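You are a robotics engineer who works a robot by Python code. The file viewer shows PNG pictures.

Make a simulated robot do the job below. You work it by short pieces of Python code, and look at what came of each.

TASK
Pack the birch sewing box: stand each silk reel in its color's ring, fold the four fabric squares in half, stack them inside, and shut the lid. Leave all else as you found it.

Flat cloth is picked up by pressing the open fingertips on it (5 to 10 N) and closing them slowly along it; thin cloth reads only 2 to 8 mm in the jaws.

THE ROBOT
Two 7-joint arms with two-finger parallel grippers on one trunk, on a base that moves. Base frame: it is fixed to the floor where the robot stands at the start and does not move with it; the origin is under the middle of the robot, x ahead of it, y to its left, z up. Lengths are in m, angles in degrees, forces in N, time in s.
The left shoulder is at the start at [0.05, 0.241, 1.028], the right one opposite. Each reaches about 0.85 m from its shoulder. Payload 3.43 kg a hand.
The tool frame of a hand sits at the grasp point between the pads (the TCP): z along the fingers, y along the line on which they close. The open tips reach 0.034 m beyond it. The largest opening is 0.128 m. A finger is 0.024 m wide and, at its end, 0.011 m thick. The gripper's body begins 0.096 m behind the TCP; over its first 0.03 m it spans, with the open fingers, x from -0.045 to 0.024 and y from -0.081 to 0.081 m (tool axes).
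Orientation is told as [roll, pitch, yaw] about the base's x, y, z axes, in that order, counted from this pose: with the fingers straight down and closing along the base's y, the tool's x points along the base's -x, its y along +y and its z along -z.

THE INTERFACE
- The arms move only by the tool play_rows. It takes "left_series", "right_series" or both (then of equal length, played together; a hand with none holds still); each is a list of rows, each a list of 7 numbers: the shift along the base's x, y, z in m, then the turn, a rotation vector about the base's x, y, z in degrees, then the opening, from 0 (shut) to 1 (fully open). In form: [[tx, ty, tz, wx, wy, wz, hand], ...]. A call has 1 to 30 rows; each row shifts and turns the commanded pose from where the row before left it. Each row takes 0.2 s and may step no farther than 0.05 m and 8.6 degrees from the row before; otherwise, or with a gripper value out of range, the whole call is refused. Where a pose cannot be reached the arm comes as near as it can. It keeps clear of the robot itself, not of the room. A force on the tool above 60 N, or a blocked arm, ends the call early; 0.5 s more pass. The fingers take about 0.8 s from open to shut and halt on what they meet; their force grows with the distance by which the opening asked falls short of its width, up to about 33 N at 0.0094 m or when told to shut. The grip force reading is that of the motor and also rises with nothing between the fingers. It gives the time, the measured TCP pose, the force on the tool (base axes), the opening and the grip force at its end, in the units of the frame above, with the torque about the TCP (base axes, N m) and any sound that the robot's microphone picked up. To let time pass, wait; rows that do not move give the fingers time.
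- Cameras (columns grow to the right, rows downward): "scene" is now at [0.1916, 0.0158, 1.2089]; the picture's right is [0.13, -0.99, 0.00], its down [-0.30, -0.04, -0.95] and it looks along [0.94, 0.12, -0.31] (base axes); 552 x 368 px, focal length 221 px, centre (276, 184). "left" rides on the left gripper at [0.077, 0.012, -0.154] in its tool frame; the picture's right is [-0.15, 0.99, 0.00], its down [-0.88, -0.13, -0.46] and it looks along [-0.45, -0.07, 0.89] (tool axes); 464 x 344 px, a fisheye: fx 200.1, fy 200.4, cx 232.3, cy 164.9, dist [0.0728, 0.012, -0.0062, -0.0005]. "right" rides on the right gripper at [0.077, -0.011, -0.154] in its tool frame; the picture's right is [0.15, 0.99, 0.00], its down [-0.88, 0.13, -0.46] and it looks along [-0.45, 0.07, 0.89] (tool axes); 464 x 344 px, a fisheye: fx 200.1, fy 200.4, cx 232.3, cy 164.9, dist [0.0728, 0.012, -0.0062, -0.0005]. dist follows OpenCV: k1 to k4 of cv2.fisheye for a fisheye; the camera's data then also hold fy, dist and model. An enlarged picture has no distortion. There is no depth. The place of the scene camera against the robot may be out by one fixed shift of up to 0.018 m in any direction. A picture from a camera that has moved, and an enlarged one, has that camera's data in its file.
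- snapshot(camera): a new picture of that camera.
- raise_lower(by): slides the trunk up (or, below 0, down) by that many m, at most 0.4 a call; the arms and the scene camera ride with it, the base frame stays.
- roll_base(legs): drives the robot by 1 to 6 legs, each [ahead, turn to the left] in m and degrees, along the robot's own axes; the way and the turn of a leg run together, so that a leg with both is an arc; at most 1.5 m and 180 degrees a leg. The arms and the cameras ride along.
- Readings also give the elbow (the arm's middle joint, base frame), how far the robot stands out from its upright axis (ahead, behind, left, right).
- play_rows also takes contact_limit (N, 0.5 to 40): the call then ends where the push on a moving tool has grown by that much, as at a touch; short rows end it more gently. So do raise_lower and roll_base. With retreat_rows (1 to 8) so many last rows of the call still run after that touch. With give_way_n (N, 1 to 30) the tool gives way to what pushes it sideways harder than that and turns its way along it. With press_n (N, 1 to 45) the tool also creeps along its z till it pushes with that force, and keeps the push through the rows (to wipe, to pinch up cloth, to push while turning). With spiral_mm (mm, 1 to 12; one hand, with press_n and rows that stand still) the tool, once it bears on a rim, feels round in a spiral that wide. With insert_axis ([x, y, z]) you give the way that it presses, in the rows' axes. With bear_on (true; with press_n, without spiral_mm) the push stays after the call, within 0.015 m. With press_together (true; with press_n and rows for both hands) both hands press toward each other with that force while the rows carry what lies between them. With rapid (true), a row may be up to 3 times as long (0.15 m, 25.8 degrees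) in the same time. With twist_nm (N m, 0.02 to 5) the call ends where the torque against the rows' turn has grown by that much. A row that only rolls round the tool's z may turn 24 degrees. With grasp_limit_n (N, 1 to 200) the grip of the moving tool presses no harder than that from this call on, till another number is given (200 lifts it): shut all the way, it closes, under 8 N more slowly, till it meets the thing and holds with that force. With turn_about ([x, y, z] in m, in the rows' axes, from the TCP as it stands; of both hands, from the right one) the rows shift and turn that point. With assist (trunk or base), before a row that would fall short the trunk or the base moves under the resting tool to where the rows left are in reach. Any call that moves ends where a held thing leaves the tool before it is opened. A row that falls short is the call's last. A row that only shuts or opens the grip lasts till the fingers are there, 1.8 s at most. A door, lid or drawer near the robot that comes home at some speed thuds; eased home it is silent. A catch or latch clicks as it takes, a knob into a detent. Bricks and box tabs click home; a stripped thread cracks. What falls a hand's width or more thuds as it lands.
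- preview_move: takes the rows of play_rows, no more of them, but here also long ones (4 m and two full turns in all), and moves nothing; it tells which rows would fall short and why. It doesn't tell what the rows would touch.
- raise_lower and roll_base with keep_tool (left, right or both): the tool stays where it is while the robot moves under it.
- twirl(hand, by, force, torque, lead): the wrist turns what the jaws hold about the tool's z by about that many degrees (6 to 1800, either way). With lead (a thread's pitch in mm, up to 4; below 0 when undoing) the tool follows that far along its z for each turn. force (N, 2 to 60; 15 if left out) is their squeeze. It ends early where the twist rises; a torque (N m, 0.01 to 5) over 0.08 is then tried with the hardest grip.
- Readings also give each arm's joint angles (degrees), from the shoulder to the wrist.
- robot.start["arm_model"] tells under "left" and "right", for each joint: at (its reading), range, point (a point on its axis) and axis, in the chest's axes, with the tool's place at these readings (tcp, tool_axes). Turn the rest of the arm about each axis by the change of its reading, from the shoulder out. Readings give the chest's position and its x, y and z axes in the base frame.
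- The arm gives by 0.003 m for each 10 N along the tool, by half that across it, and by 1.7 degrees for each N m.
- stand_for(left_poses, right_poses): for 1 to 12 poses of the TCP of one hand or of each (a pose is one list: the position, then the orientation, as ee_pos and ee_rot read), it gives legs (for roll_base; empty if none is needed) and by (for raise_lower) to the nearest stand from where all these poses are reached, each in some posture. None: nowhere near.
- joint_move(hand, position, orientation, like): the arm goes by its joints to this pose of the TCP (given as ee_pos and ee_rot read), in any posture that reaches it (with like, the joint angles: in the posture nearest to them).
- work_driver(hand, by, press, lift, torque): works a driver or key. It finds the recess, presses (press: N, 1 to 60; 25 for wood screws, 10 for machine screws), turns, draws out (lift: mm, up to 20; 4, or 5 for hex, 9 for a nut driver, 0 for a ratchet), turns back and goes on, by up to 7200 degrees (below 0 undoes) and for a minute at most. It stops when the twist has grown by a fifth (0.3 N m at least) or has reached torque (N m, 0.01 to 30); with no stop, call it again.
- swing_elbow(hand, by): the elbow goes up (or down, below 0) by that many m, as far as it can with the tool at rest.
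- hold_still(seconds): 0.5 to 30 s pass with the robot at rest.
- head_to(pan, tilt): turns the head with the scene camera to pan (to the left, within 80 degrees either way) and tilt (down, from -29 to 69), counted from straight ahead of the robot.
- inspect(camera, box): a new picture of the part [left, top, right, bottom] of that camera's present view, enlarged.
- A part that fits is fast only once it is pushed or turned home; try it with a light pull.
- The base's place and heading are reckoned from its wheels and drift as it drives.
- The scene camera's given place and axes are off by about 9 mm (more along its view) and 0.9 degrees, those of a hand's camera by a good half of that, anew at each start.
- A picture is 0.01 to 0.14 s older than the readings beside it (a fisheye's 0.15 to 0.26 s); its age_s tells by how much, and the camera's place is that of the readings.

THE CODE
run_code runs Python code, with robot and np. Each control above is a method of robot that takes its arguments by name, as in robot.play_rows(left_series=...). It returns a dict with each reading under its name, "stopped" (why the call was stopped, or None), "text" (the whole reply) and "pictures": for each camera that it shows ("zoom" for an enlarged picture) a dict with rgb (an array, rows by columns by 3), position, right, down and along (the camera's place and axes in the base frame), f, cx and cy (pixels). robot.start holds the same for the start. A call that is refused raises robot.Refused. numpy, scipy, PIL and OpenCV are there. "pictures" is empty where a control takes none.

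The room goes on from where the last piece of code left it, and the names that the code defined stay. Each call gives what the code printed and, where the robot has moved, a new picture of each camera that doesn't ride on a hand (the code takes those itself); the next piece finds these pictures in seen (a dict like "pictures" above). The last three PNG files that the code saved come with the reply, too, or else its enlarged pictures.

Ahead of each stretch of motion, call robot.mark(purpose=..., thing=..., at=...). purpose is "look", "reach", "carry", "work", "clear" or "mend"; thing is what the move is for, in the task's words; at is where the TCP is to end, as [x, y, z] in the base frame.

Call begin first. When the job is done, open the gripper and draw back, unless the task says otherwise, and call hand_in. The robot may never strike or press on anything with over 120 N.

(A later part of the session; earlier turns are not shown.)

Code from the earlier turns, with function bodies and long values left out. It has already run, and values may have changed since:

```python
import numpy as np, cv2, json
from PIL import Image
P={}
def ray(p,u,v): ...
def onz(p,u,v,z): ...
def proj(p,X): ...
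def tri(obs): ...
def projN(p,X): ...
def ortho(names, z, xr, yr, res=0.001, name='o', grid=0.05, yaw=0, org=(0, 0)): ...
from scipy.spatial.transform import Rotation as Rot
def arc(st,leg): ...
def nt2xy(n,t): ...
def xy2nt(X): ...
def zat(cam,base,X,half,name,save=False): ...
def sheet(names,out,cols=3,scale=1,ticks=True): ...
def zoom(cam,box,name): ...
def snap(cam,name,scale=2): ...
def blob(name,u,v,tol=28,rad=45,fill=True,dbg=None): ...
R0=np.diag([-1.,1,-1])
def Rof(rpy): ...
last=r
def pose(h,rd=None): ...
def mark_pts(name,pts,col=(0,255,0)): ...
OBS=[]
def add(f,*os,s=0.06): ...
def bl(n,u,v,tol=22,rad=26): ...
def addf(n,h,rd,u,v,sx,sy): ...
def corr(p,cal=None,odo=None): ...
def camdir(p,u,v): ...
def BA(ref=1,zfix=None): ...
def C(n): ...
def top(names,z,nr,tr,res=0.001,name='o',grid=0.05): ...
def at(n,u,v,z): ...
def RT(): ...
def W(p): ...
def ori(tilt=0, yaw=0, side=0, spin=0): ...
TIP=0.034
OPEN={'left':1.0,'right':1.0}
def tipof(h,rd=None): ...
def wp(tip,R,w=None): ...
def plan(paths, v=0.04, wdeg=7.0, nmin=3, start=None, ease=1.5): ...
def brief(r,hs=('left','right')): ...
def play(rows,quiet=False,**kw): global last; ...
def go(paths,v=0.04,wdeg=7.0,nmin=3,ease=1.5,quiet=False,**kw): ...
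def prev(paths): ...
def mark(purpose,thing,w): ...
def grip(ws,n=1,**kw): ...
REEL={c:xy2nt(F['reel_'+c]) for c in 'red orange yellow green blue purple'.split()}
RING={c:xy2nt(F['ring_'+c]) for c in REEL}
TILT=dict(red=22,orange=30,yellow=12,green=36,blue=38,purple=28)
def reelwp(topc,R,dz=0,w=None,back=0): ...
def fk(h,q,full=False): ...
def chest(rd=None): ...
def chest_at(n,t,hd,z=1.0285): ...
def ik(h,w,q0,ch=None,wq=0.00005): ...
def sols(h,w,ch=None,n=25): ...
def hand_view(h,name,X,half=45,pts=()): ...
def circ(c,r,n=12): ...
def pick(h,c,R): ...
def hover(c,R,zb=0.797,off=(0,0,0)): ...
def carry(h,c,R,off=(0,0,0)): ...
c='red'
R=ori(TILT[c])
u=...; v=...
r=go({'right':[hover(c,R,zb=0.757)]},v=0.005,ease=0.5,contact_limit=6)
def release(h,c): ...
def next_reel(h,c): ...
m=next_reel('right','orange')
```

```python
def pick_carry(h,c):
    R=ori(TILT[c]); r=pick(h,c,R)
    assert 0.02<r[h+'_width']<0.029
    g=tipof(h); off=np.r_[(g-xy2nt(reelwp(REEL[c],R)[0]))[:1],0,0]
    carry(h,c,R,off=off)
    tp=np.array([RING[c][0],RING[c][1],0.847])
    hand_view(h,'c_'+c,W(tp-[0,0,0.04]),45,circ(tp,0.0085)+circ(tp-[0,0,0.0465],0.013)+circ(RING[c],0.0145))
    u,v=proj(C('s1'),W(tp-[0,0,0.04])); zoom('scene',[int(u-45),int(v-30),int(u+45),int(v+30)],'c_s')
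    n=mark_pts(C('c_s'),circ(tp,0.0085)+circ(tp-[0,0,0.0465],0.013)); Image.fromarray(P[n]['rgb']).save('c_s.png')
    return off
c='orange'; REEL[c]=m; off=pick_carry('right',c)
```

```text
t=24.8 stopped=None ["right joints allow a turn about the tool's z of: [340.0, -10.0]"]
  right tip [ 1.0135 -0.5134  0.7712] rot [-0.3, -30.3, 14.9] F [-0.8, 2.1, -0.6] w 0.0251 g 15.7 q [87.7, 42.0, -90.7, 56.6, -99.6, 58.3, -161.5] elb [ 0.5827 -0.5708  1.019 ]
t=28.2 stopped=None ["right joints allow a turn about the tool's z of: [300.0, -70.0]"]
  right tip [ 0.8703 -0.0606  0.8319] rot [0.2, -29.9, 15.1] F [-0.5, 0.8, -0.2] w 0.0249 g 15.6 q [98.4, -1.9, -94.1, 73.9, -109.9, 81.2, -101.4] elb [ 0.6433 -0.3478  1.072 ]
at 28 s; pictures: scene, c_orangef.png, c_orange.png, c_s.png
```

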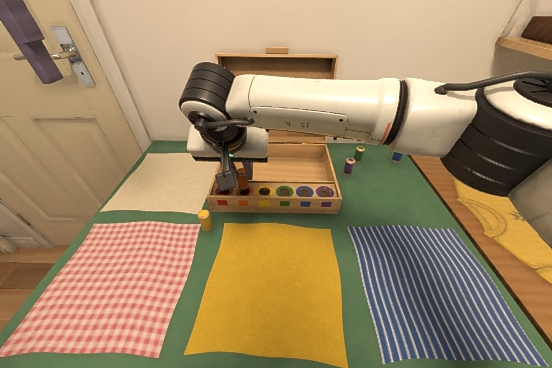

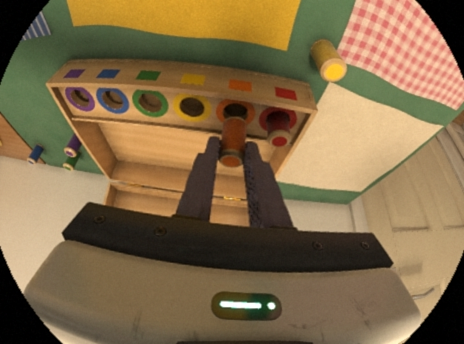

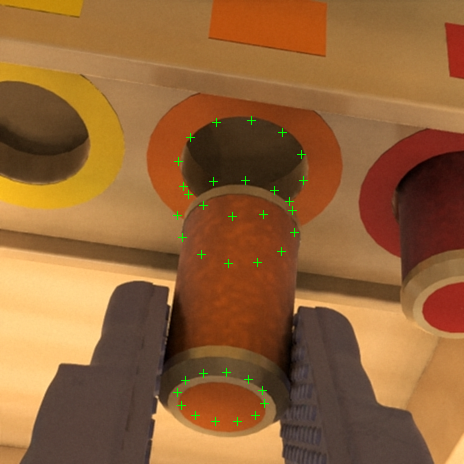

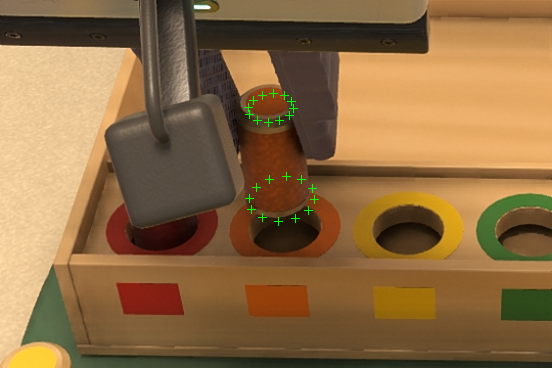

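```python
def insert(h,c,off=(0,0,0)):
    R=ori(TILT[c]); r=go({h:[hover(c,R,zb=0.7645,off=off)]},v=0.006,ease=0.5,contact_limit=6,quiet=True)
    zb=tipof(h)[2]+0.007+0.01*np.cos(np.radians(TILT[c]))-0.05
    print('reel bottom z %.4f'%zb,r['stopped'],r[h+'_ft_force']); assert zb<0.769
insert('right',c,off)
R=ori(TILT['blue']); prev({'right':[wp(tipof('right')+[0,0,0.05],pose('right')[1]),reelwp(REEL['blue'],R,0.03),reelwp(REEL['blue'],R)]})
release('right',c)
```

```text
reel bottom z 0.7648 None [-1.0, 2.0, 0.2]
right hand would fall short: row 2, 3 (row 2: joint 7 at its end (1 is at the shoulder); short by 0.006 m and 0.0 degrees; another posture of the arm reaches the last pose; with assist the robot looks for a place from which the rows are in reach)
at 31 s; pictures: scene
```

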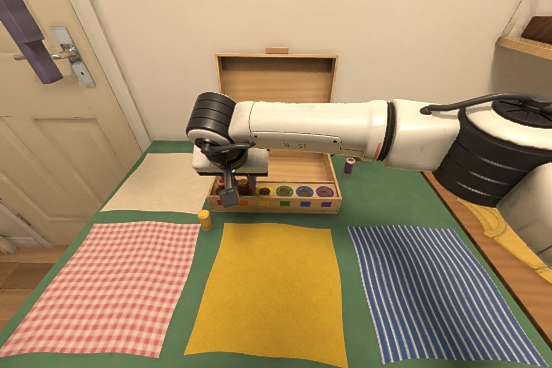

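```python
PY=dict(blue=-15,green=-8,purple=0,yellow=0)
def next_reel(h,c):
    t0=tipof(h); _,Ra=pose(h); R=ori(TILT[c],PY[c]); e=reelwp(REEL[c],R,0.022,0.056,back=0.016); te=xy2nt(e[0]); d=(te-t0)*[1,1,0]; d/=np.linalg.norm(d)
    path={h:[wp(t0+[0,0,0.03],Ra,0.035),wp(t0+d*0.03+[0,0,0.055],Ra,0.045),wp(np.r_[(te-d*0.04)[:2],0.845],R,0.056),e]}
    rows,_=plan({h:path[h]+[reelwp(REEL[c],R)]},v=0.045); t=robot.preview_move(**{h+'_series':rows[h]})['text']; print(t); assert 'every row' in t
    mark('reach',c+' silk reel',reelwp(REEL[c],R))
    r=go(path,v=0.045)
    hand_view(h,'h_'+c,W(REEL[c]),45,circ(REEL[c],0.0085)+circ(REEL[c]-[0,0,0.047],0.013))
    u,v=proj(C('h_'+c),W(REEL[c])); e=blob('h_'+c,int(u),int(v),22,55); m=at('h_'+c,*e[0],REEL[c][2]); print('seen',m,'model',REEL[c],e)
    return m
def pick_carry(h,c):
    Rp=ori(TILT[c],PY[c]); R=ori(TILT[c]); r=pick(h,c,Rp)
    assert 0.02<r[h+'_width']<0.029
    g=tipof(h); off=np.r_[(g-xy2nt(reelwp(REEL[c],Rp)[0]))[:1],0,0]
    mark('carry',c+' silk reel',reelwp([RING[c][0],RING[c][1],0.815],R))
    a=REEL[c]; b=np.array([RING[c][0],RING[c][1],a[2]])+off; d=(b-a)/np.linalg.norm(b-a); L=min(0.035,0.25*np.linalg.norm(b-a))
    go({h:[reelwp(a+d*0.003,Rp,0.05),reelwp(a+d*L,Rp,0.088),reelwp(b-d*L*0.8,R,0.088),hover(c,R,off=off)]},v=0.04)
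    tp=np.array([RING[c][0],RING[c][1],0.847])
    hand_view(h,'c_'+c,W(tp-[0,0,0.04]),45,circ(tp,0.0085)+circ(tp-[0,0,0.0465],0.013)+circ(RING[c],0.0145))
    u,v=proj(C('s1'),W(tp-[0,0,0.04])); zoom('scene',[int(u-45),int(v-30),int(u+45),int(v+30)],'c_s')
    n=mark_pts(C('c_s'),circ(tp,0.0085)+circ(tp-[0,0,0.0465],0.013)); Image.fromarray(P[n]['rgb']).save('c_s.png')
    return off
c='blue'; m=next_reel('right',c)
```

```text
every row is in reach
t=34.5 stopped=None ["right joints allow a turn about the tool's z of: [330.0, -20.0]"]
  right tip [ 1.0659 -0.5326  0.8065] rot [0.4, -37.9, 0.3] F [-1.1, 1.3, 1.0] w 0.0568 g 0.1 q [90.5, 33.8, -93.6, 45.1, -106.8, 54.6, -146.8] elb [ 0.6082 -0.5342  1.03  ]
seen [ 1.0692 -0.5325  0.7873] model [ 1.0701 -0.5339  0.7873] ((242.02822875976562, 237.39370727539062), (39.98381423950195, 74.48110961914062), 95.34564208984375)
at 35 s; pictures: scene, h_bluef.png, h_blue.png
```

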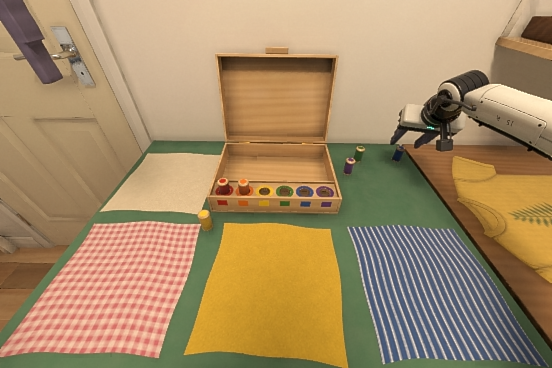

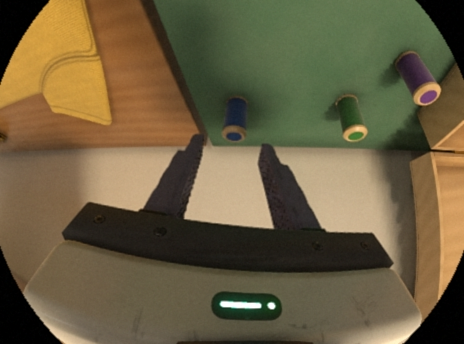

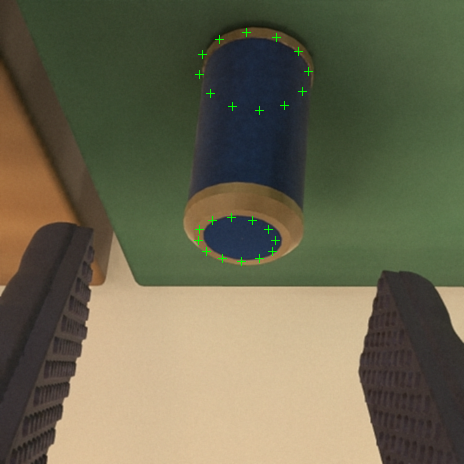

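```python
REEL[c]=m; off=pick_carry('right',c)
```

```text
t=37.0 stopped=None ["right joints allow a turn about the tool's z of: [330.0, -20.0]"]
  right tip [ 1.0754 -0.5347  0.7731] rot [-0.1, -38.2, 0.3] F [-2.5, 0.6, 0.1] w 0.0249 g 15.2 q [86.9, 30.5, -93.6, 38.8, -106.7, 50.5, -148.5] elb [ 0.6158 -0.5176  1.012 ]
t=40.0 stopped=None ["right joints allow a turn about the tool's z of: [300.0, -80.0]"]
  right tip [ 0.8715 -0.2117  0.8319] rot [0.3, -38.0, 14.9] F [-1.2, 1.1, -0.4] w 0.0249 g 15.6 q [98.2, 26.9, -96.8, 104.6, -121.6, 78.5, -96.6] elb [ 0.6215 -0.5005  1.068 ]
at 40 s; pictures: scene, c_bluef.png, c_blue.png, c_s.png
```

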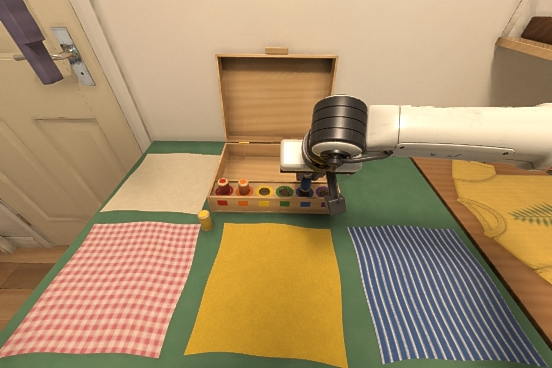

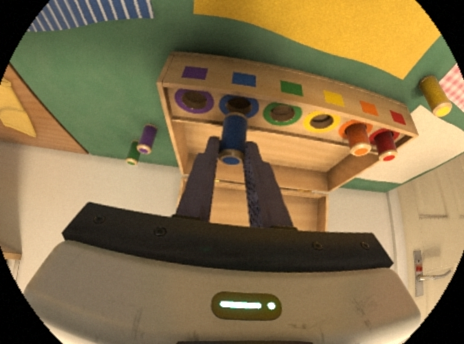

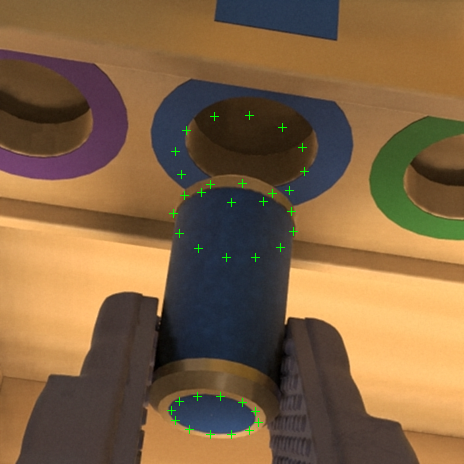

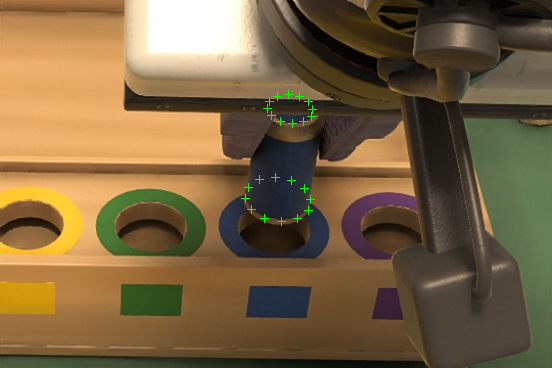

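```python
tp=np.array([RING[c][0],RING[c][1],0.847])
hand_view('right','c_'+c,W(tp-[0,0,0.04]),45,circ(tp,0.0085)+circ(tp-[0,0,0.0465],0.013)+circ(RING[c],0.0145))
print(P['c_blue']['age_s'])
r=robot.snapshot(camera='right'); print(r['text'])
```

```text
0.187
taken
at 40 s; pictures: c_bluef.png, c_blue.png
```

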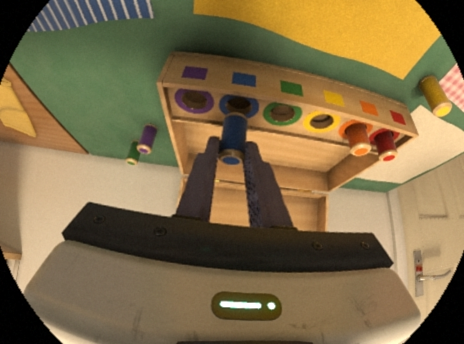

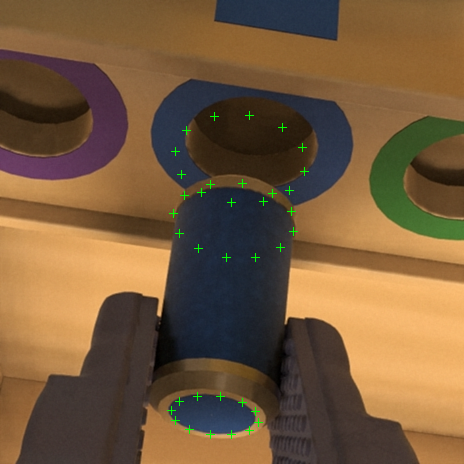

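```python
def settle(s=0.5):
    global last
    last=robot.hold_still(seconds=s); return last
settle(); brief(last,['right'])
hand_view('right','c_'+c,W(tp-[0,0,0.04]),45,circ(tp,0.0085)+circ(tp-[0,0,0.0465],0.013)+circ(RING[c],0.0145))
u,v=proj(C('s1'),W(tp-[0,0,0.04])); zoom('scene',[int(u-45),int(v-30),int(u+45),int(v+30)],'c_s')
n=mark_pts(C('c_s'),circ(tp,0.0085)+circ(tp-[0,0,0.0465],0.013)+circ(RING[c],0.0145)+circ(RING['green'],0.0145)); Image.fromarray(P[n]['rgb']).save('c_s.png')
```

```text
t=40.5 stopped=None []
  right tip [ 0.8714 -0.2115  0.8317] rot [0.3, -38.0, 14.9] F [-1.3, 0.8, -0.2] w 0.0249 g 14.9 q [98.2, 26.9, -96.8, 104.6, -121.5, 78.4, -96.6] elb [ 0.6215 -0.5005  1.068 ]
at 40 s; pictures: scene, c_bluef.png, c_blue.png, c_s.png
```

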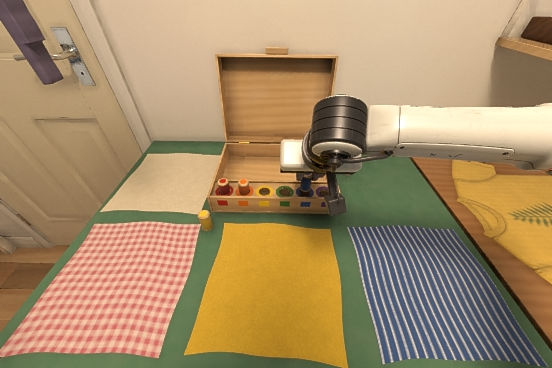

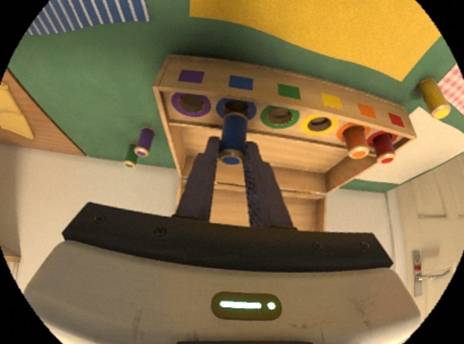

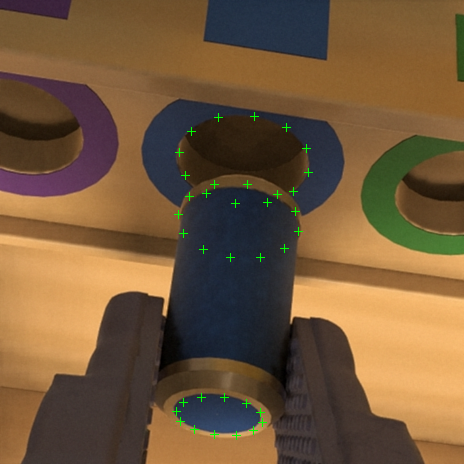

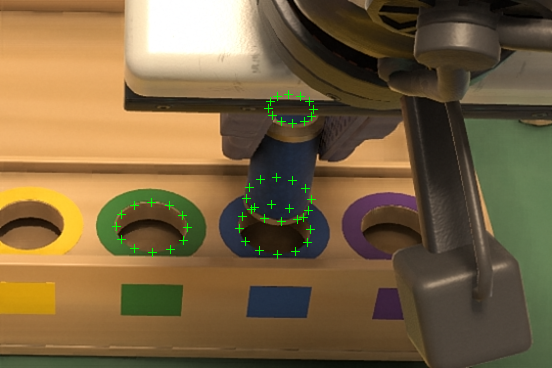

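```python
zoom('right',[160,70,310,150],'c_b2')
off=off+np.array([0.0007,0,0])
insert('right',c,off); release('right',c)
_hv=hand_view
def hand_view(*a,**k):
    settle(); return _hv(*a,**k)
c='purple'; m=next_reel('right',c)
```

```text
reel bottom z 0.7657 None [-1.3, 0.5, 2.3]
every row is in reach
t=44.9 stopped=None ["right joints allow a turn about the tool's z of: [320.0, -30.0]"]
  right tip [ 0.9969 -0.3576  0.8083] rot [0.3, -27.9, 15.2] F [0.0, 0.7, 0.5] w 0.0559 g 0.1 q [93.7, 30.5, -93.4, 65.8, -103.4, 67.5, -140.9] elb [ 0.6156 -0.5185  1.046 ]
seen [ 0.9986 -0.3568  0.7876] model [ 0.9997 -0.3575  0.7876] ((236.92724609375, 237.0171661376953), (51.34270477294922, 74.92095184326172), 94.65532684326172)
at 45 s; pictures: scene, c_b2.png, h_purplef.png, h_purple.png
```

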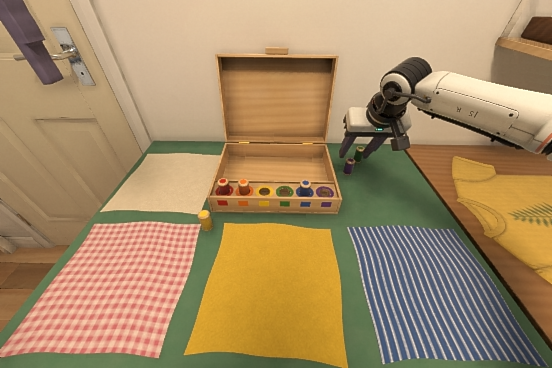

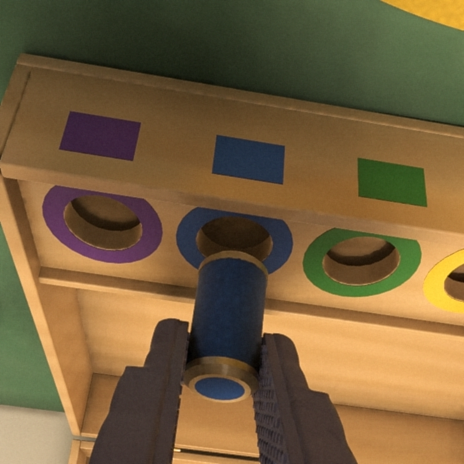

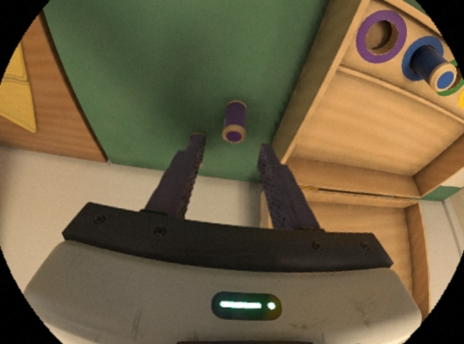

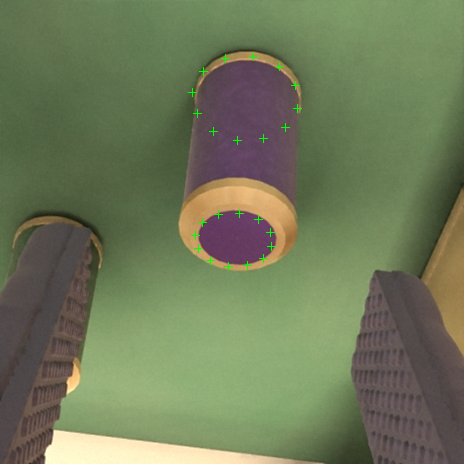

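```python
REEL[c]=m; off=pick_carry('right',c)
```

```text
t=48.0 stopped=None ["right joints allow a turn about the tool's z of: [320.0, -30.0]"]
  right tip [ 1.0034 -0.3568  0.7717] rot [-0.4, -27.9, 15.4] F [-1.3, 0.9, 0.5] w 0.0249 g 16.2 q [90.4, 28.9, -94.6, 63.3, -105.3, 64.0, -140.6] elb [ 0.6199 -0.5104  1.03  ]
t=50.1 stopped=None ["right joints allow a turn about the tool's z of: [310.0, -60.0]"]
  right tip [ 0.8694 -0.262   0.8312] rot [0.1, -27.9, 15.2] F [0.3, 1.4, 0.3] w 0.0249 g 16.2 q [99.9, 33.0, -95.3, 99.6, -107.8, 78.1, -110.3] elb [ 0.6061 -0.5305  1.073 ]
at 51 s; pictures: scene, c_purplef.png, c_purple.png, c_s.png
```

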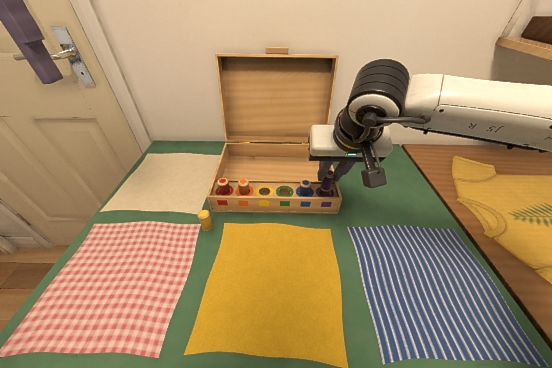

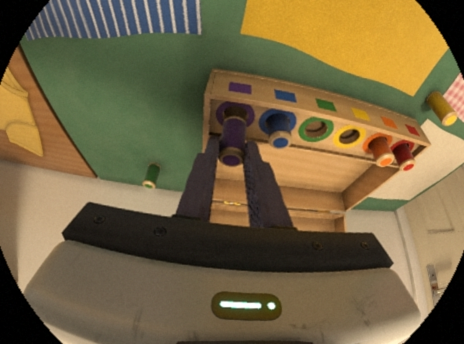

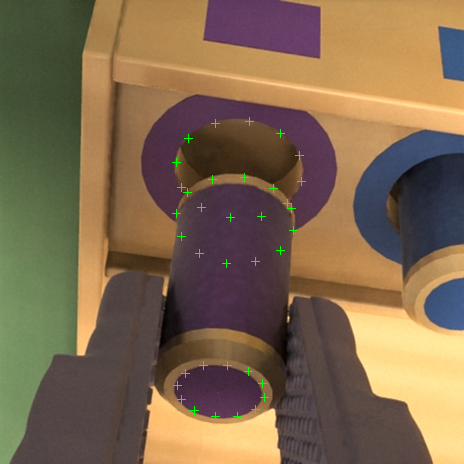

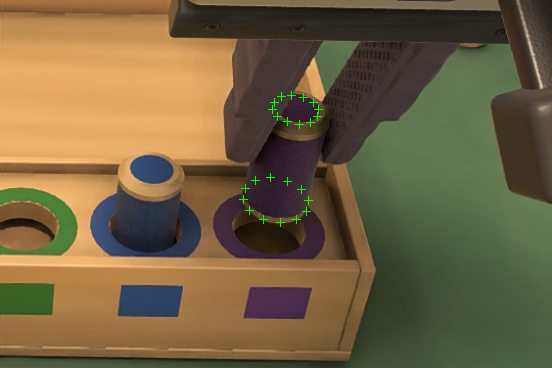

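```python
insert('right',c,off); release('right',c)
c='green'; m=next_reel('right',c)
```

```text
reel bottom z 0.7655 None [0.4, 0.5, 2.2]
every row is in reach
t=55.4 stopped=None ["right joints allow a turn about the tool's z of: [320.0, -30.0]"]
  right tip [ 1.0618 -0.4039  0.8082] rot [0.0, -35.7, 7.1] F [-1.1, 2.0, 0.0] w 0.0568 g 0.1 q [91.6, 25.5, -94.1, 50.6, -108.8, 59.4, -139.8] elb [ 0.6265 -0.4935  1.035 ]
seen [ 1.0638 -0.4037  0.7876] model [ 1.0647 -0.4044  0.7876] ((236.39111328125, 241.15834045410156), (43.42938995361328, 75.10934448242188), 95.73209381103516)
at 56 s; pictures: scene, h_greenf.png, h_green.png
```

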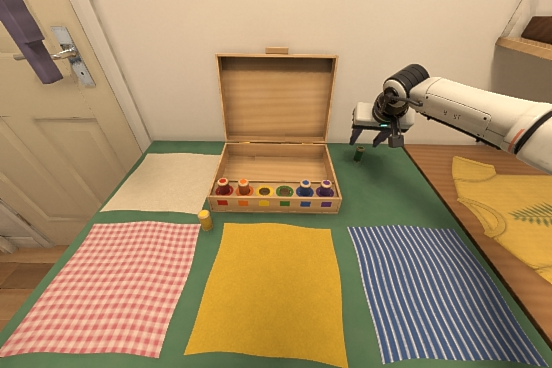

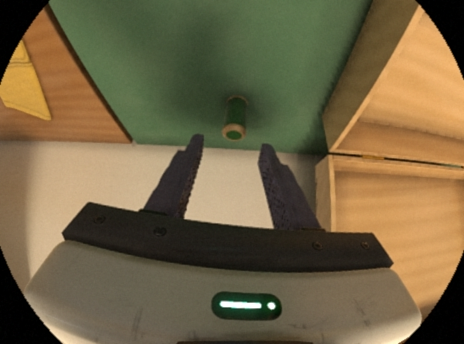

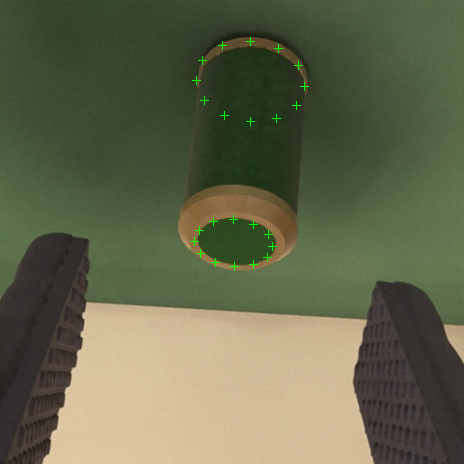

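```python
REEL[c]=m; off=pick_carry('right',c)
```

```text
t=58.2 stopped=None ["right joints allow a turn about the tool's z of: [320.0, -30.0]"]
  right tip [ 1.0697 -0.4046  0.7729] rot [0.1, -36.1, 7.1] F [-0.9, 0.6, -0.1] w 0.0249 g 15.6 q [88.1, 23.7, -94.7, 46.7, -109.7, 55.1, -140.4] elb [ 0.6301 -0.4841  1.017 ]
t=61.1 stopped=None ["right joints allow a turn about the tool's z of: [300.0, -80.0]"]
  right tip [ 0.8706 -0.1612  0.8314] rot [-0.2, -36.0, 15.5] F [-0.4, 0.3, 0.5] w 0.0249 g 15.4 q [99.6, 17.3, -97.5, 96.9, -117.4, 79.1, -95.7] elb [ 0.6361 -0.4505  1.076 ]
at 62 s; pictures: scene, c_greenf.png, c_green.png, c_s.png
```

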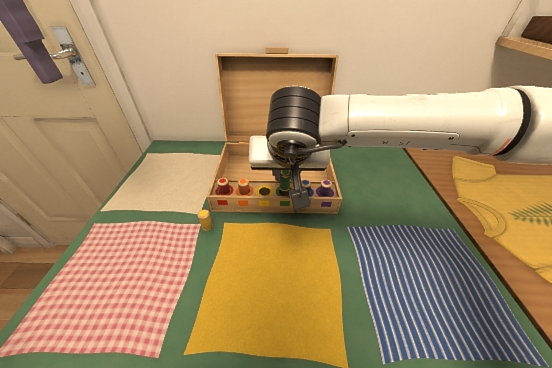

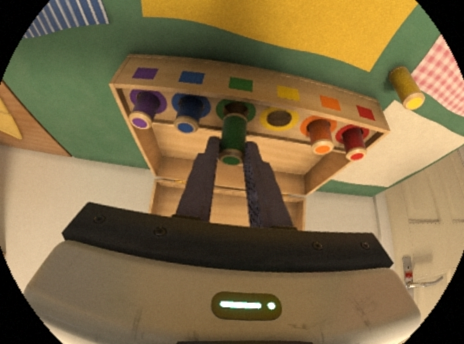

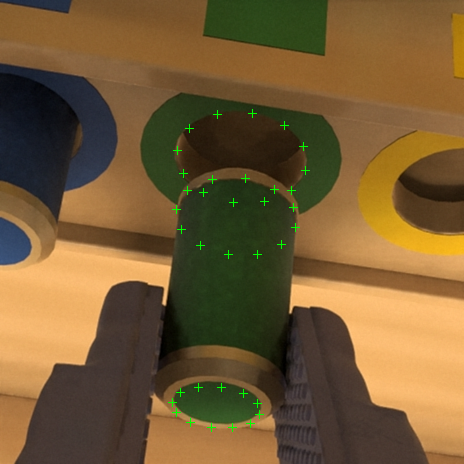

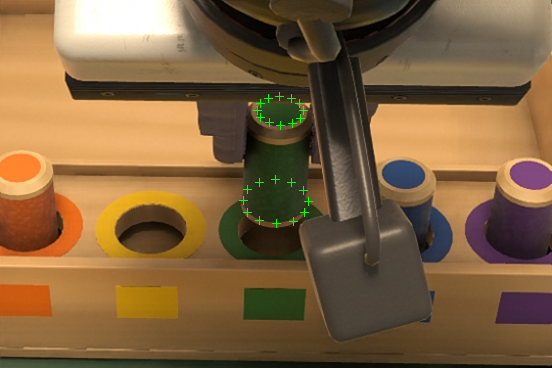

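```python
off=off+np.array([0.001,0,0])
insert('right',c,off); release('right',c)
TILT['yellow']=25; PY['yellow']=0
c='yellow'; m=next_reel('right',c)
```

```text
reel bottom z 0.7658 None [-1.3, 1.0, 1.0]
every row is in reach
t=65.9 stopped=None ["right joints allow a turn about the tool's z of: [230.0, -80.0]"]
  right tip [0.7849 0.019  0.8086] rot [0.3, -24.8, 15.4] F [-0.9, 1.0, 0.0] w 0.0564 g 0.1 q [97.6, -14.6, -93.8, 71.0, -106.0, 85.1, -92.9] elb [ 0.6294 -0.2808  1.066 ]
seen [0.7873 0.0202 0.7878] model [0.7877 0.0196 0.7878] ((235.75588989257812, 243.2942657470703), (55.10435485839844, 75.65985107421875), 94.64789581298828)
at 66 s; pictures: scene, h_yellowf.png, h_yellow.png
```

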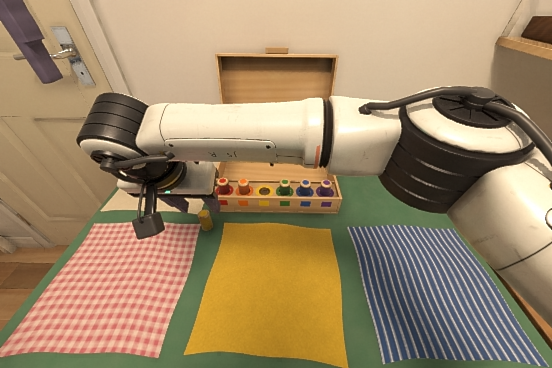

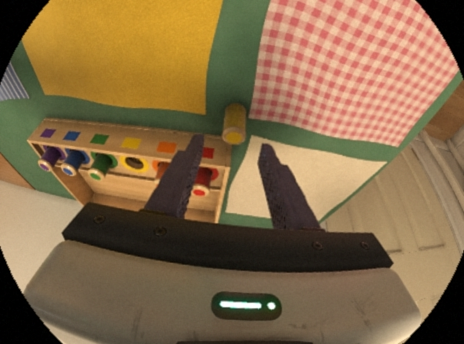

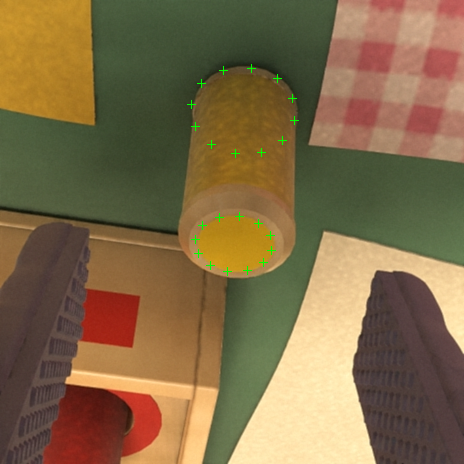

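```python
REEL[c]=m; off=pick_carry('right',c)
```

```text
t=68.8 stopped=None ["right joints allow a turn about the tool's z of: [210.0, -80.0]"]
  right tip [0.7919 0.0204 0.7714] rot [-0.1, -25.2, 15.3] F [0.1, -0.3, 1.4] w 0.0249 g 15.5 q [94.2, -15.7, -97.3, 68.8, -108.5, 81.9, -92.3] elb [ 0.629  -0.2745  1.047 ]
t=70.9 stopped=None ["right joints allow a turn about the tool's z of: [300.0, -60.0]"]
  right tip [ 0.8695 -0.1115  0.8309] rot [0.0, -24.7, 15.3] F [-0.8, 1.3, -0.4] w 0.0249 g 15.9 q [98.9, 6.1, -93.3, 77.7, -104.5, 82.2, -106.5] elb [ 0.6441 -0.3905  1.075 ]
at 71 s; pictures: scene, c_yellowf.png, c_yellow.png, c_s.png
```

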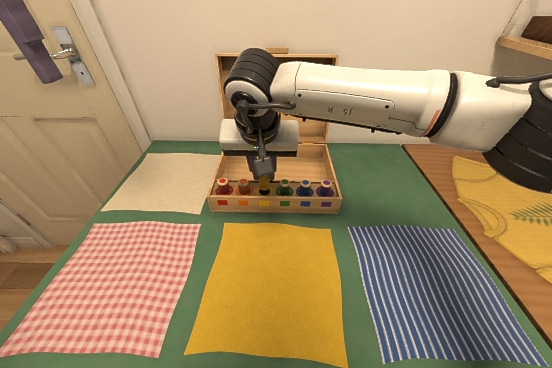

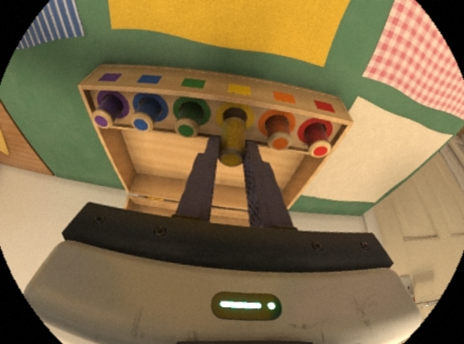

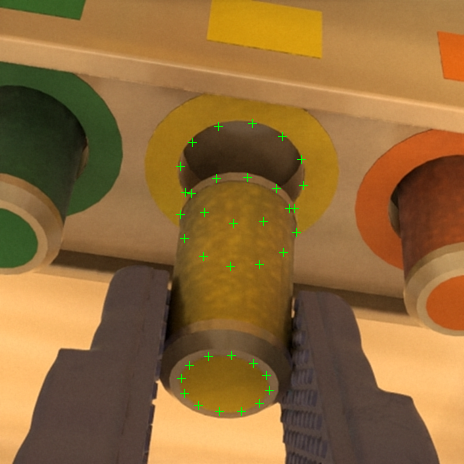

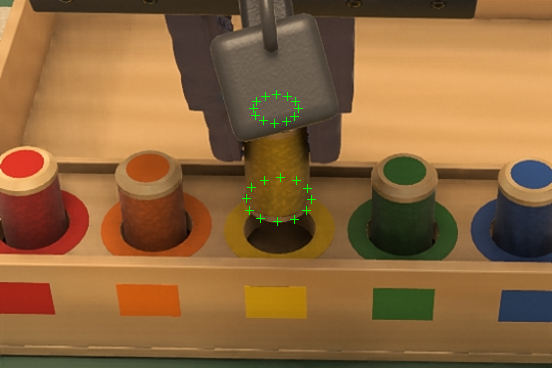

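```python
insert('right',c,off); release('right',c)
OBS[:]=[o for o in OBS if not o[0].startswith('h_red')]
add('ring_purple',('c_b2',103,222),s=0.1); add('ring_green',('c_b2',362,261),s=0.1)
add('reel_purple',('h_purple',236.9,237.0),s=0.12); add('reel_green',('h_green',236.4,241.2),s=0.12); add('reel_yellow',('h_yellow',235.8,243.3),s=0.12)
add('yel_bl',('h_yellow',95,125),s=0.15); add('cr_fr',('h_yellow',324,231),s=0.15)
F=BA()
for f,X in F.items(): print(f,xy2nt(X))
top(['s1','l1'],0.739,(0.48,1.15),(-0.62,0.35),0.001,'o1',0.05);
top(['s1'],0.739,(0.48,1.15),(-0.62,0.35),0.001,'o2',0.05);
```

```text
reel bottom z 0.7655 None [-0.2, 0.1, 1.9]
rms 0.9334783608206252 fing [0.2 0.9 0.6 1.2 1.1 0.7 0.6 1.4 0.6 0.8 0.3 0.2 3.5 1.9 0.3] g [0.     0.0005 0.0014] odo {0: array([-0.0023, -0.0009, -0.0001])}
[('lA', 'ring_orange', np.float64(3.6)), ('l1box', 'boxFL', np.float64(3.3)), ('s1box', 'reel_yellow', np.float64(2.9)), ('s1rl', 'boxFL', np.float64(2.9)), ('lA', 'ring_red', np.float64(2.3)), ('r1', 'pink_bl', np.float64(1.9))]
scene [ 0.004  -0.0116  0.0008] [-0.3349  0.1519 -0.4799]
left [ 0.0054 -0.0084 -0.0005] [-0.3694  0.1724 -0.1805]
right [-0.0007 -0.0016  0.0022] [-0.0764  0.4291 -0.1249]
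blue_bl [ 0.7933 -0.3116  0.7387]
blue_fl [ 0.5375 -0.3079  0.7386]
blue_fr [ 0.5396 -0.5627  0.7386]
boxBL [1.0729 0.0249 0.7913]
boxBR [ 1.0755 -0.2965  0.7913]
boxFL [0.8336 0.0277 0.7912]
boxFR [ 0.834  -0.2967  0.7914]
cr_bl [1.0861 0.2964 0.7387]
cr_fl [0.8277 0.3031 0.7387]
cr_fr [0.8243 0.0487 0.7388]
pink_bl [0.7902 0.2932 0.7388]
pink_fl [0.5335 0.2887 0.7386]
pink_fr [0.5387 0.0359 0.7386]
reel_blue [ 1.0676 -0.5318  0.7881]
reel_green [ 1.0626 -0.4036  0.7881]
reel_orange [ 1.008  -0.5131  0.7881]
reel_purple [ 0.9978 -0.3568  0.7881]
reel_red [ 0.878  -0.4946  0.7881]
reel_yellow [0.787  0.0198 0.7881]
ring_blue [ 0.864  -0.2114  0.784 ]
ring_green [ 0.864  -0.1616  0.7841]
ring_orange [ 0.8641 -0.0614  0.7837]
ring_purple [ 0.864  -0.2616  0.784 ]
ring_red [ 0.8639 -0.0113  0.784 ]
ring_yellow [ 0.8643 -0.1116  0.784 ]
yel_bl [ 0.7994 -0.0169  0.7387]
yel_br [ 0.7865 -0.27    0.7387]
yel_fl [ 0.5443 -0.0016  0.7386]
yel_fr [ 0.53   -0.2547  0.7386]
at 74 s; pictures: scene, o1.png, o2.png
```

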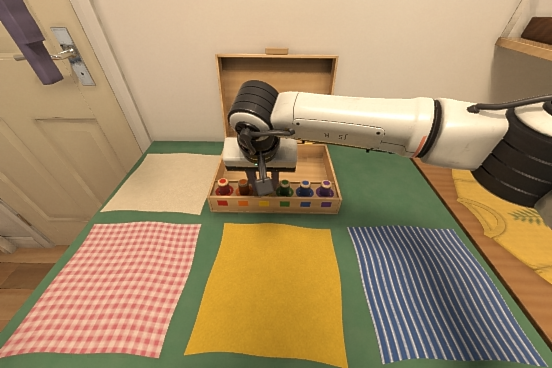

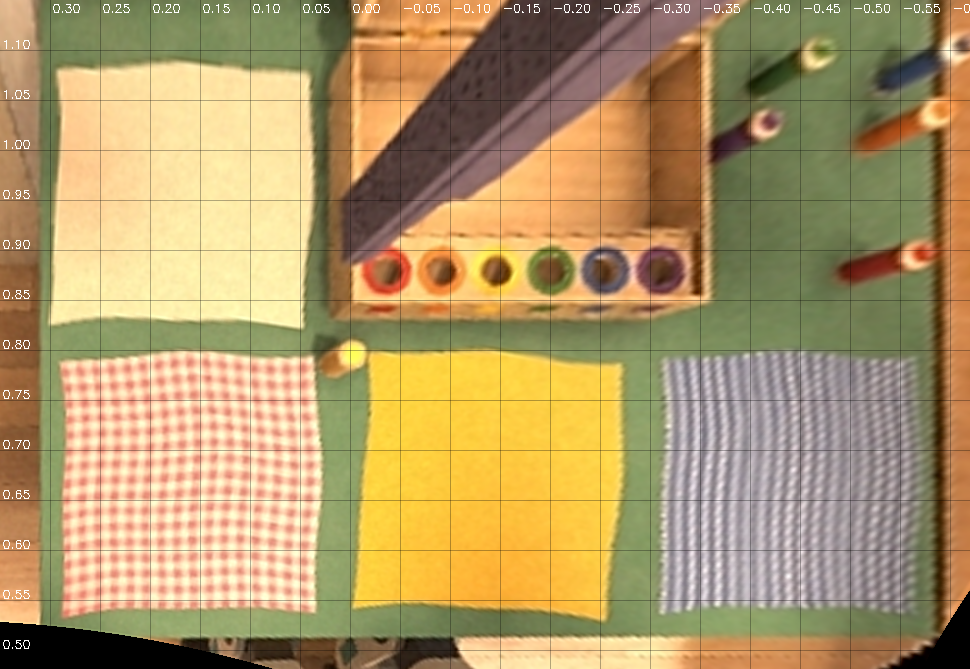

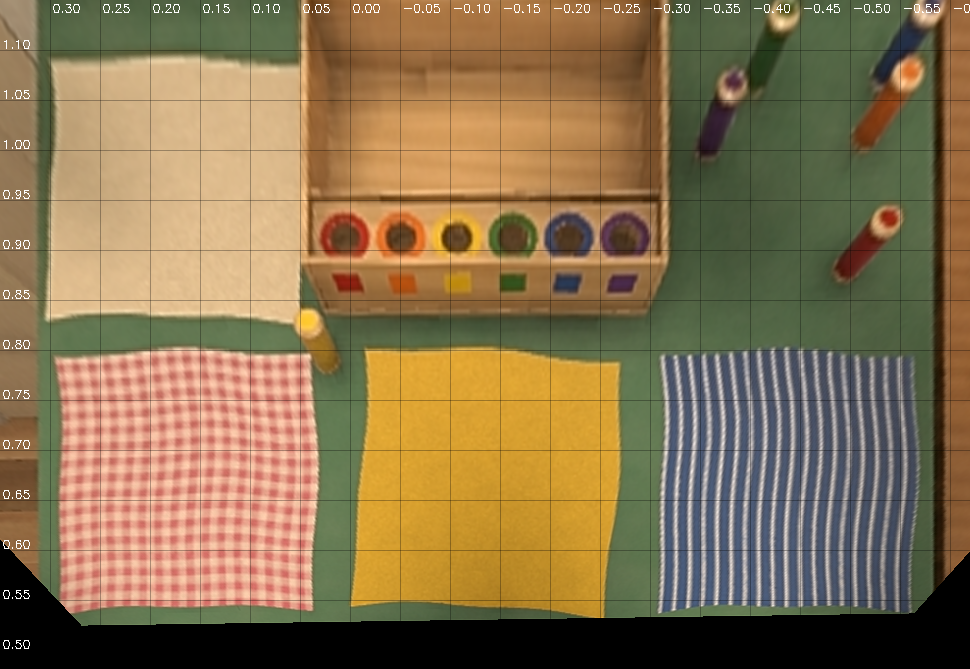

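```python
def simpath(h,ws,q0,ch=None,verbose=True):
    q=np.array(q0,float); out=[]
    for w in ws:
        q,e,el=ik(h,w,q,ch); out.append(q)
        if verbose: print('  ',h,xy2nt(w[0]).round(3),'err %.4f'%e,q.round(0),xy2nt(el).round(2))
    return out
def pair(n,t,z,yaw=0,tilt=0,w=None,half=0.095,sl=0,sr=0):
    d=np.array([-np.sin(np.radians(yaw)),np.cos(np.radians(yaw)),0])*half; c=np.array([n,t,z])
    return {'left':wp(c+d,ori(tilt,yaw,sl,-90),w),'right':wp(c-d,ori(tilt,yaw,sr,-90),w)}
def pairs(*ps): return {h:[p[h] for p in ps] for h in ('left','right')}
qL=[95,30,-100,110,90,-85,-5]; qR=last['right_joint angles']
for nm,t in (('yellow',-0.14),('blue',-0.437),('pink',0.162)):
    print(nm); pp=pairs(pair(0.666,t,0.74),pair(0.79,t,0.87,tilt=15),pair(0.67,t,0.75,tilt=25))
    simpath('left',pp['left'],qL); simpath('right',pp['right'],qR)
print('box'); pp=pairs(pair(1.04,-0.136,0.88,tilt=30),pair(0.94,-0.136,0.77,tilt=25)); simpath('left',pp['left'],qL); simpath('right',pp['right'],qR)
print('max reach',[np.linalg.norm(fk('left',[90,0,-90,a,0,0,0],True)[2][5]-fk('left',[90,0,-90,a,0,0,0],True)[2][1]) for a in (2,10,20,30)])
w=pair(0.666,-0.14,0.87,yaw=-3.9)['left']; qe=ik('left',w,qL)[0]; qs=np.array(last['left_joint angles']); cp,cR=chest()
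for s in np.linspace(0,1,11):
    a,b,pts=fk('left',qs+(qe-qs)*s,True); print(round(s,1),xy2nt(cR@a+cp).round(2),xy2nt(cR@pts[3]+cp).round(2),(RT().T@cR@b[:,2]).round(2))
```

```text
yellow
   left [ 0.666 -0.045  0.74 ] err 0.0000 [ 94.  31. -98. 114.  91. -83.  -8.] [0.61 0.25 1.05]
   left [ 0.79  -0.045  0.87 ] err 0.0000 [106.  28. -92.  99.  91. -88. -19.] [0.6  0.23 1.11]
   left [ 0.67  -0.045  0.75 ] err 0.0001 [  93.   31. -101.  135.   61.  -88.   16.] [0.61 0.25 1.04]
   right [ 0.666 -0.235  0.74 ] err 0.0001 [ 91.  33. -94. 115. -91.  86.  -7.] [ 0.61 -0.53  1.03]
   right [ 0.79  -0.235  0.87 ] err 0.0000 [103.  29. -88. 100. -91.  91. -19.] [ 0.61 -0.51  1.09]
   right [ 0.67  -0.235  0.75 ] err 0.0001 [  89.   33.  -98.  136. -120.   91.   15.] [ 0.61 -0.53  1.02]
blue
   left [ 0.666 -0.342  0.74 ] err 0.0074 [ 87. -23. -90.  61.  87. -88.  -6.] [ 0.61 -0.03  1.01]
   left [ 0.79  -0.342  0.87 ] err 0.0192 [105. -23. -90.  50.  89. -86. -18.] [ 0.6  -0.03  1.1 ]
   left [ 0.67  -0.342  0.75 ] err 0.0071 [ 82. -23. -90.  81.  57. -96.  12.] [ 0.61 -0.03  0.99]
   right [ 0.666 -0.532  0.74 ] err 0.0001 [ 93.  81. -97. 115. -91.  86. -56.] [ 0.41 -0.68  1.03]
   right [ 0.79  -0.532  0.87 ] err 0.0000 [104.  70. -89. 100. -90.  90. -60.] [ 0.46 -0.66  1.06]
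   right [ 0.67  -0.532  0.75 ] err 0.0001 [  95.  101. -103.  135. -112.   65.  -51.] [ 0.3  -0.69  1.02]
pink
   left [0.666 0.257 0.74 ] err 0.0001 [  96.   80. -101.  113.   89.  -85.  -57.] [0.4  0.4  1.03]
   left [0.79  0.257 0.87 ] err 0.0000 [107.  69. -93.  98.  91. -89. -61.] [0.46 0.38 1.07]
   left [0.67  0.257 0.75 ] err 0.0001 [  98.   99. -105.  134.   69.  -65.  -52.] [0.3  0.41 1.02]
   right [0.666 0.067 0.74 ] err 0.0059 [ 87. -23. -90.  60. -94.  88.  -6.] [ 0.61 -0.24  1.01]
   right [0.79  0.067 0.87 ] err 0.0176 [104. -23. -90.  49. -91.  86. -18.] [ 0.6  -0.24  1.1 ]
   right [0.67  0.067 0.75 ] err 0.0061 [  82.  -23.  -90.   80. -122.   96.   12.] [ 0.61 -0.24  0.99]
box
   left [ 1.04  -0.041  0.88 ] err 0.0004 [101.   2. -98.  34.  86. -69. -57.] [0.64 0.1  1.08]
   left [ 0.94  -0.041  0.77 ] err 0.0001 [  96.   18. -103.   73.   78.  -67.  -31.] [0.63 0.18 1.06]
   right [ 1.04  -0.231  0.88 ] err 0.0001 [  97.    3.  -85.   36. -107.   74.  -56.] [ 0.65 -0.38  1.07]
   right [ 0.94  -0.231  0.77 ] err 0.0001 [  88.   20.  -90.   74. -112.   75.  -32.] [ 0.64 -0.46  1.02]
max reach [np.float64(0.6105696098525493), np.float64(0.6111162721679508), np.float64(0.6076149669319201), np.float64(0.5994906126185567)]
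0.0 [0.77 0.22 1.11] [0.5  0.28 1.23] [ 0.  0. -1.]
0.1 [0.72 0.32 1.12] [0.43 0.33 1.22] [ 0.07 -0.01 -1.  ]
0.2 [0.67 0.39 1.08] [0.37 0.36 1.19] [ 0.11 -0.09 -0.99]
0.3 [0.64 0.42 1.02] [0.34 0.39 1.14] [ 0.13 -0.21 -0.97]
0.4 [0.64 0.4  0.96] [0.33 0.41 1.08] [ 0.13 -0.36 -0.93]
0.5 [0.66 0.34 0.9 ] [0.36 0.41 1.02] [ 0.09 -0.48 -0.87]
0.6 [0.69 0.26 0.88] [0.41 0.4  0.98] [ 0.01 -0.55 -0.83]
0.7 [0.72 0.16 0.88] [0.47 0.38 0.97] [-0.08 -0.54 -0.84]
0.8 [0.71 0.06 0.89] [0.53 0.34 1.  ] [-0.14 -0.44 -0.89]
0.9 [ 0.7  -0.01  0.9 ] [0.57 0.3  1.04] [-0.12 -0.25 -0.96]
1.0 [ 0.67 -0.05  0.9 ] [0.6  0.24 1.11] [ 0. -0. -1.]
at 74 s; pictures: none, as the robot has not moved
```

```python
brief(last); print(OPEN, last['robot x, y, heading'])
zoom('scene',[170,210,370,368],'s_y'); zoom('left',[40,20,170,150],'l_y')
top(['s_y'],0.7387,(0.50,0.84),(-0.31,0.04),0.0005,'o1',0.05);
top(['l_y'],0.7387,(0.50,0.84),(-0.31,0.04),0.0005,'o2',0.05);
zoom('scene',[195,150,355,232],'s_box')
```

```text
t=73.9 stopped=None ["right joints allow a turn about the tool's z of: [300.0, -70.0]"]
  left tip [0.7677 0.2195 1.0735] rot [0.1, 0.0, 15.9] F [-0.3, 0.2, -0.3] w 0.1281 g 0.1 q [-37.5, 143.0, 54.7, 59.6, 124.3, -110.7, 16.1] elb [0.4969 0.2764 1.227 ]
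  right tip [ 0.8696 -0.1122  0.798 ] rot [0.0, -25.1, 14.9] F [-0.4, 0.6, -0.7] w 0.035 g 0.1 q [94.9, 6.4, -94.3, 78.8, -108.8, 80.4, -104.4] elb [ 0.6468 -0.3923  1.055 ]
{'left': 1.0, 'right': 0.2734375} [0.3114, -0.0637, 16.0]
at 74 s; pictures: o1.png, o2.png, s_box.png
```

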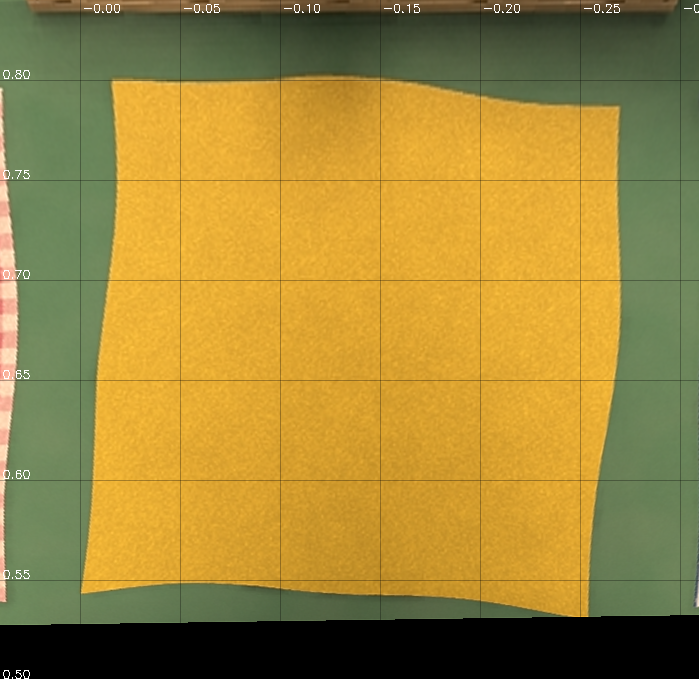

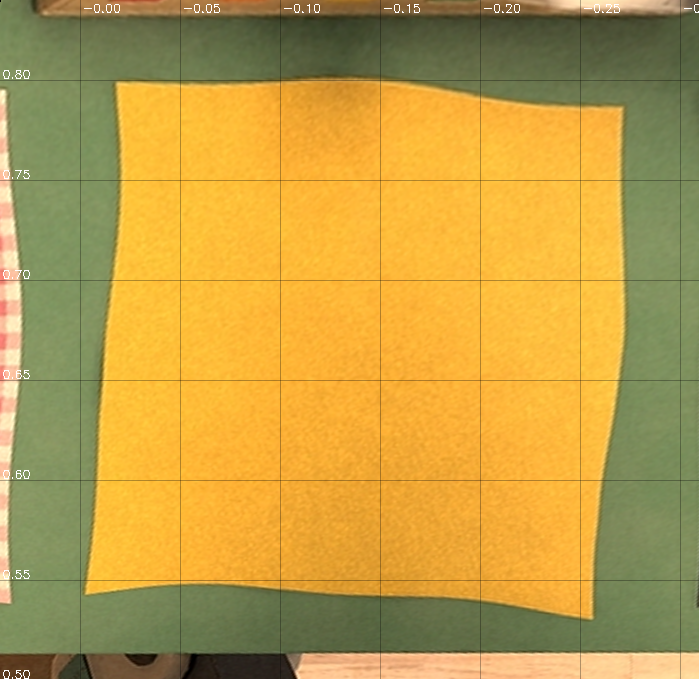

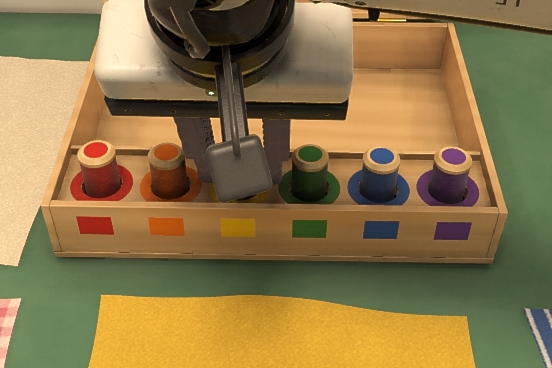

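```python
def rpy(R): return Rot.from_matrix(R@R0.T).as_euler('xyz',degrees=True).tolist()
CY=dict(n=0.666,t=-0.138,yaw=-3.2); ZT=0.7385
pp=pair(z=0.80,w=0.05,**CY); t0=tipof('right'); Ra=pose('right')[1]
path={'right':[wp(t0+[-0.008,0,0.035],Ra,0.035),wp([0.80,-0.15,0.86],ori(16,0,0,-25),0.045),wp([0.69,-0.22,0.83],ori(2,-3.2,0,-82),0.05),pp['right']]}
rows,_=plan(path,v=0.045,wdeg=8); t=robot.preview_move(right_series=rows['right'])['text']; print(t); assert 'every row' in t
mark('reach','yellow fabric square',pair(z=ZT,**CY)['right']); play(rows)
w=pair(z=0.86,**CY)['left']; q=ik('left',w,[100,30,-100,110,90,-85,-5])[0]; print(q)
mark('reach','yellow fabric square',pair(z=ZT,**CY)['left'])
try:
    last=robot.joint_move(hand='left',position=[float(x) for x in w[0]-TIP*w[1][:,2]],orientation=rpy(w[1]),like=[float(x) for x in q]); brief(last)
except robot.Refused as e: print('refused',e)
```

```text
every row is in reach
t=77.4 stopped=None ["right joints allow a turn about the tool's z of: [170.0, -170.0]"]
  right tip [ 0.6608 -0.232   0.8008] rot [0.2, -0.2, -78.3] F [0.2, 1.5, -1.0] w 0.0509 g 0.0 q [92.0, 32.2, -84.3, 115.8, -85.7, 95.6, -2.0] elb [ 0.6116 -0.5257  1.041 ]
[106.5873  30.9754 -90.0074 110.1949 106.3037 -93.0645 -14.139 ]
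t=82.5 stopped=None []
  left tip [ 0.6715 -0.043   0.8599] rot [-0.1, 0.0, -77.9] F [0.0, 0.9, 0.9] w 0.1281 g 0.1 q [103.6, 30.9, -86.5, 110.1, 104.6, -95.7, -13.5] elb [0.5996 0.2464 1.095 ]
  right tip [ 0.6609 -0.2322  0.8007] rot [0.1, -0.2, -78.1] F [-0.5, -0.4, -0.7] w 0.0509 g 0.1 q [92.6, 32.3, -84.9, 115.8, -85.3, 95.1, -2.3] elb [ 0.6113 -0.5267  1.044 ]
at 82 s; pictures: scene
```

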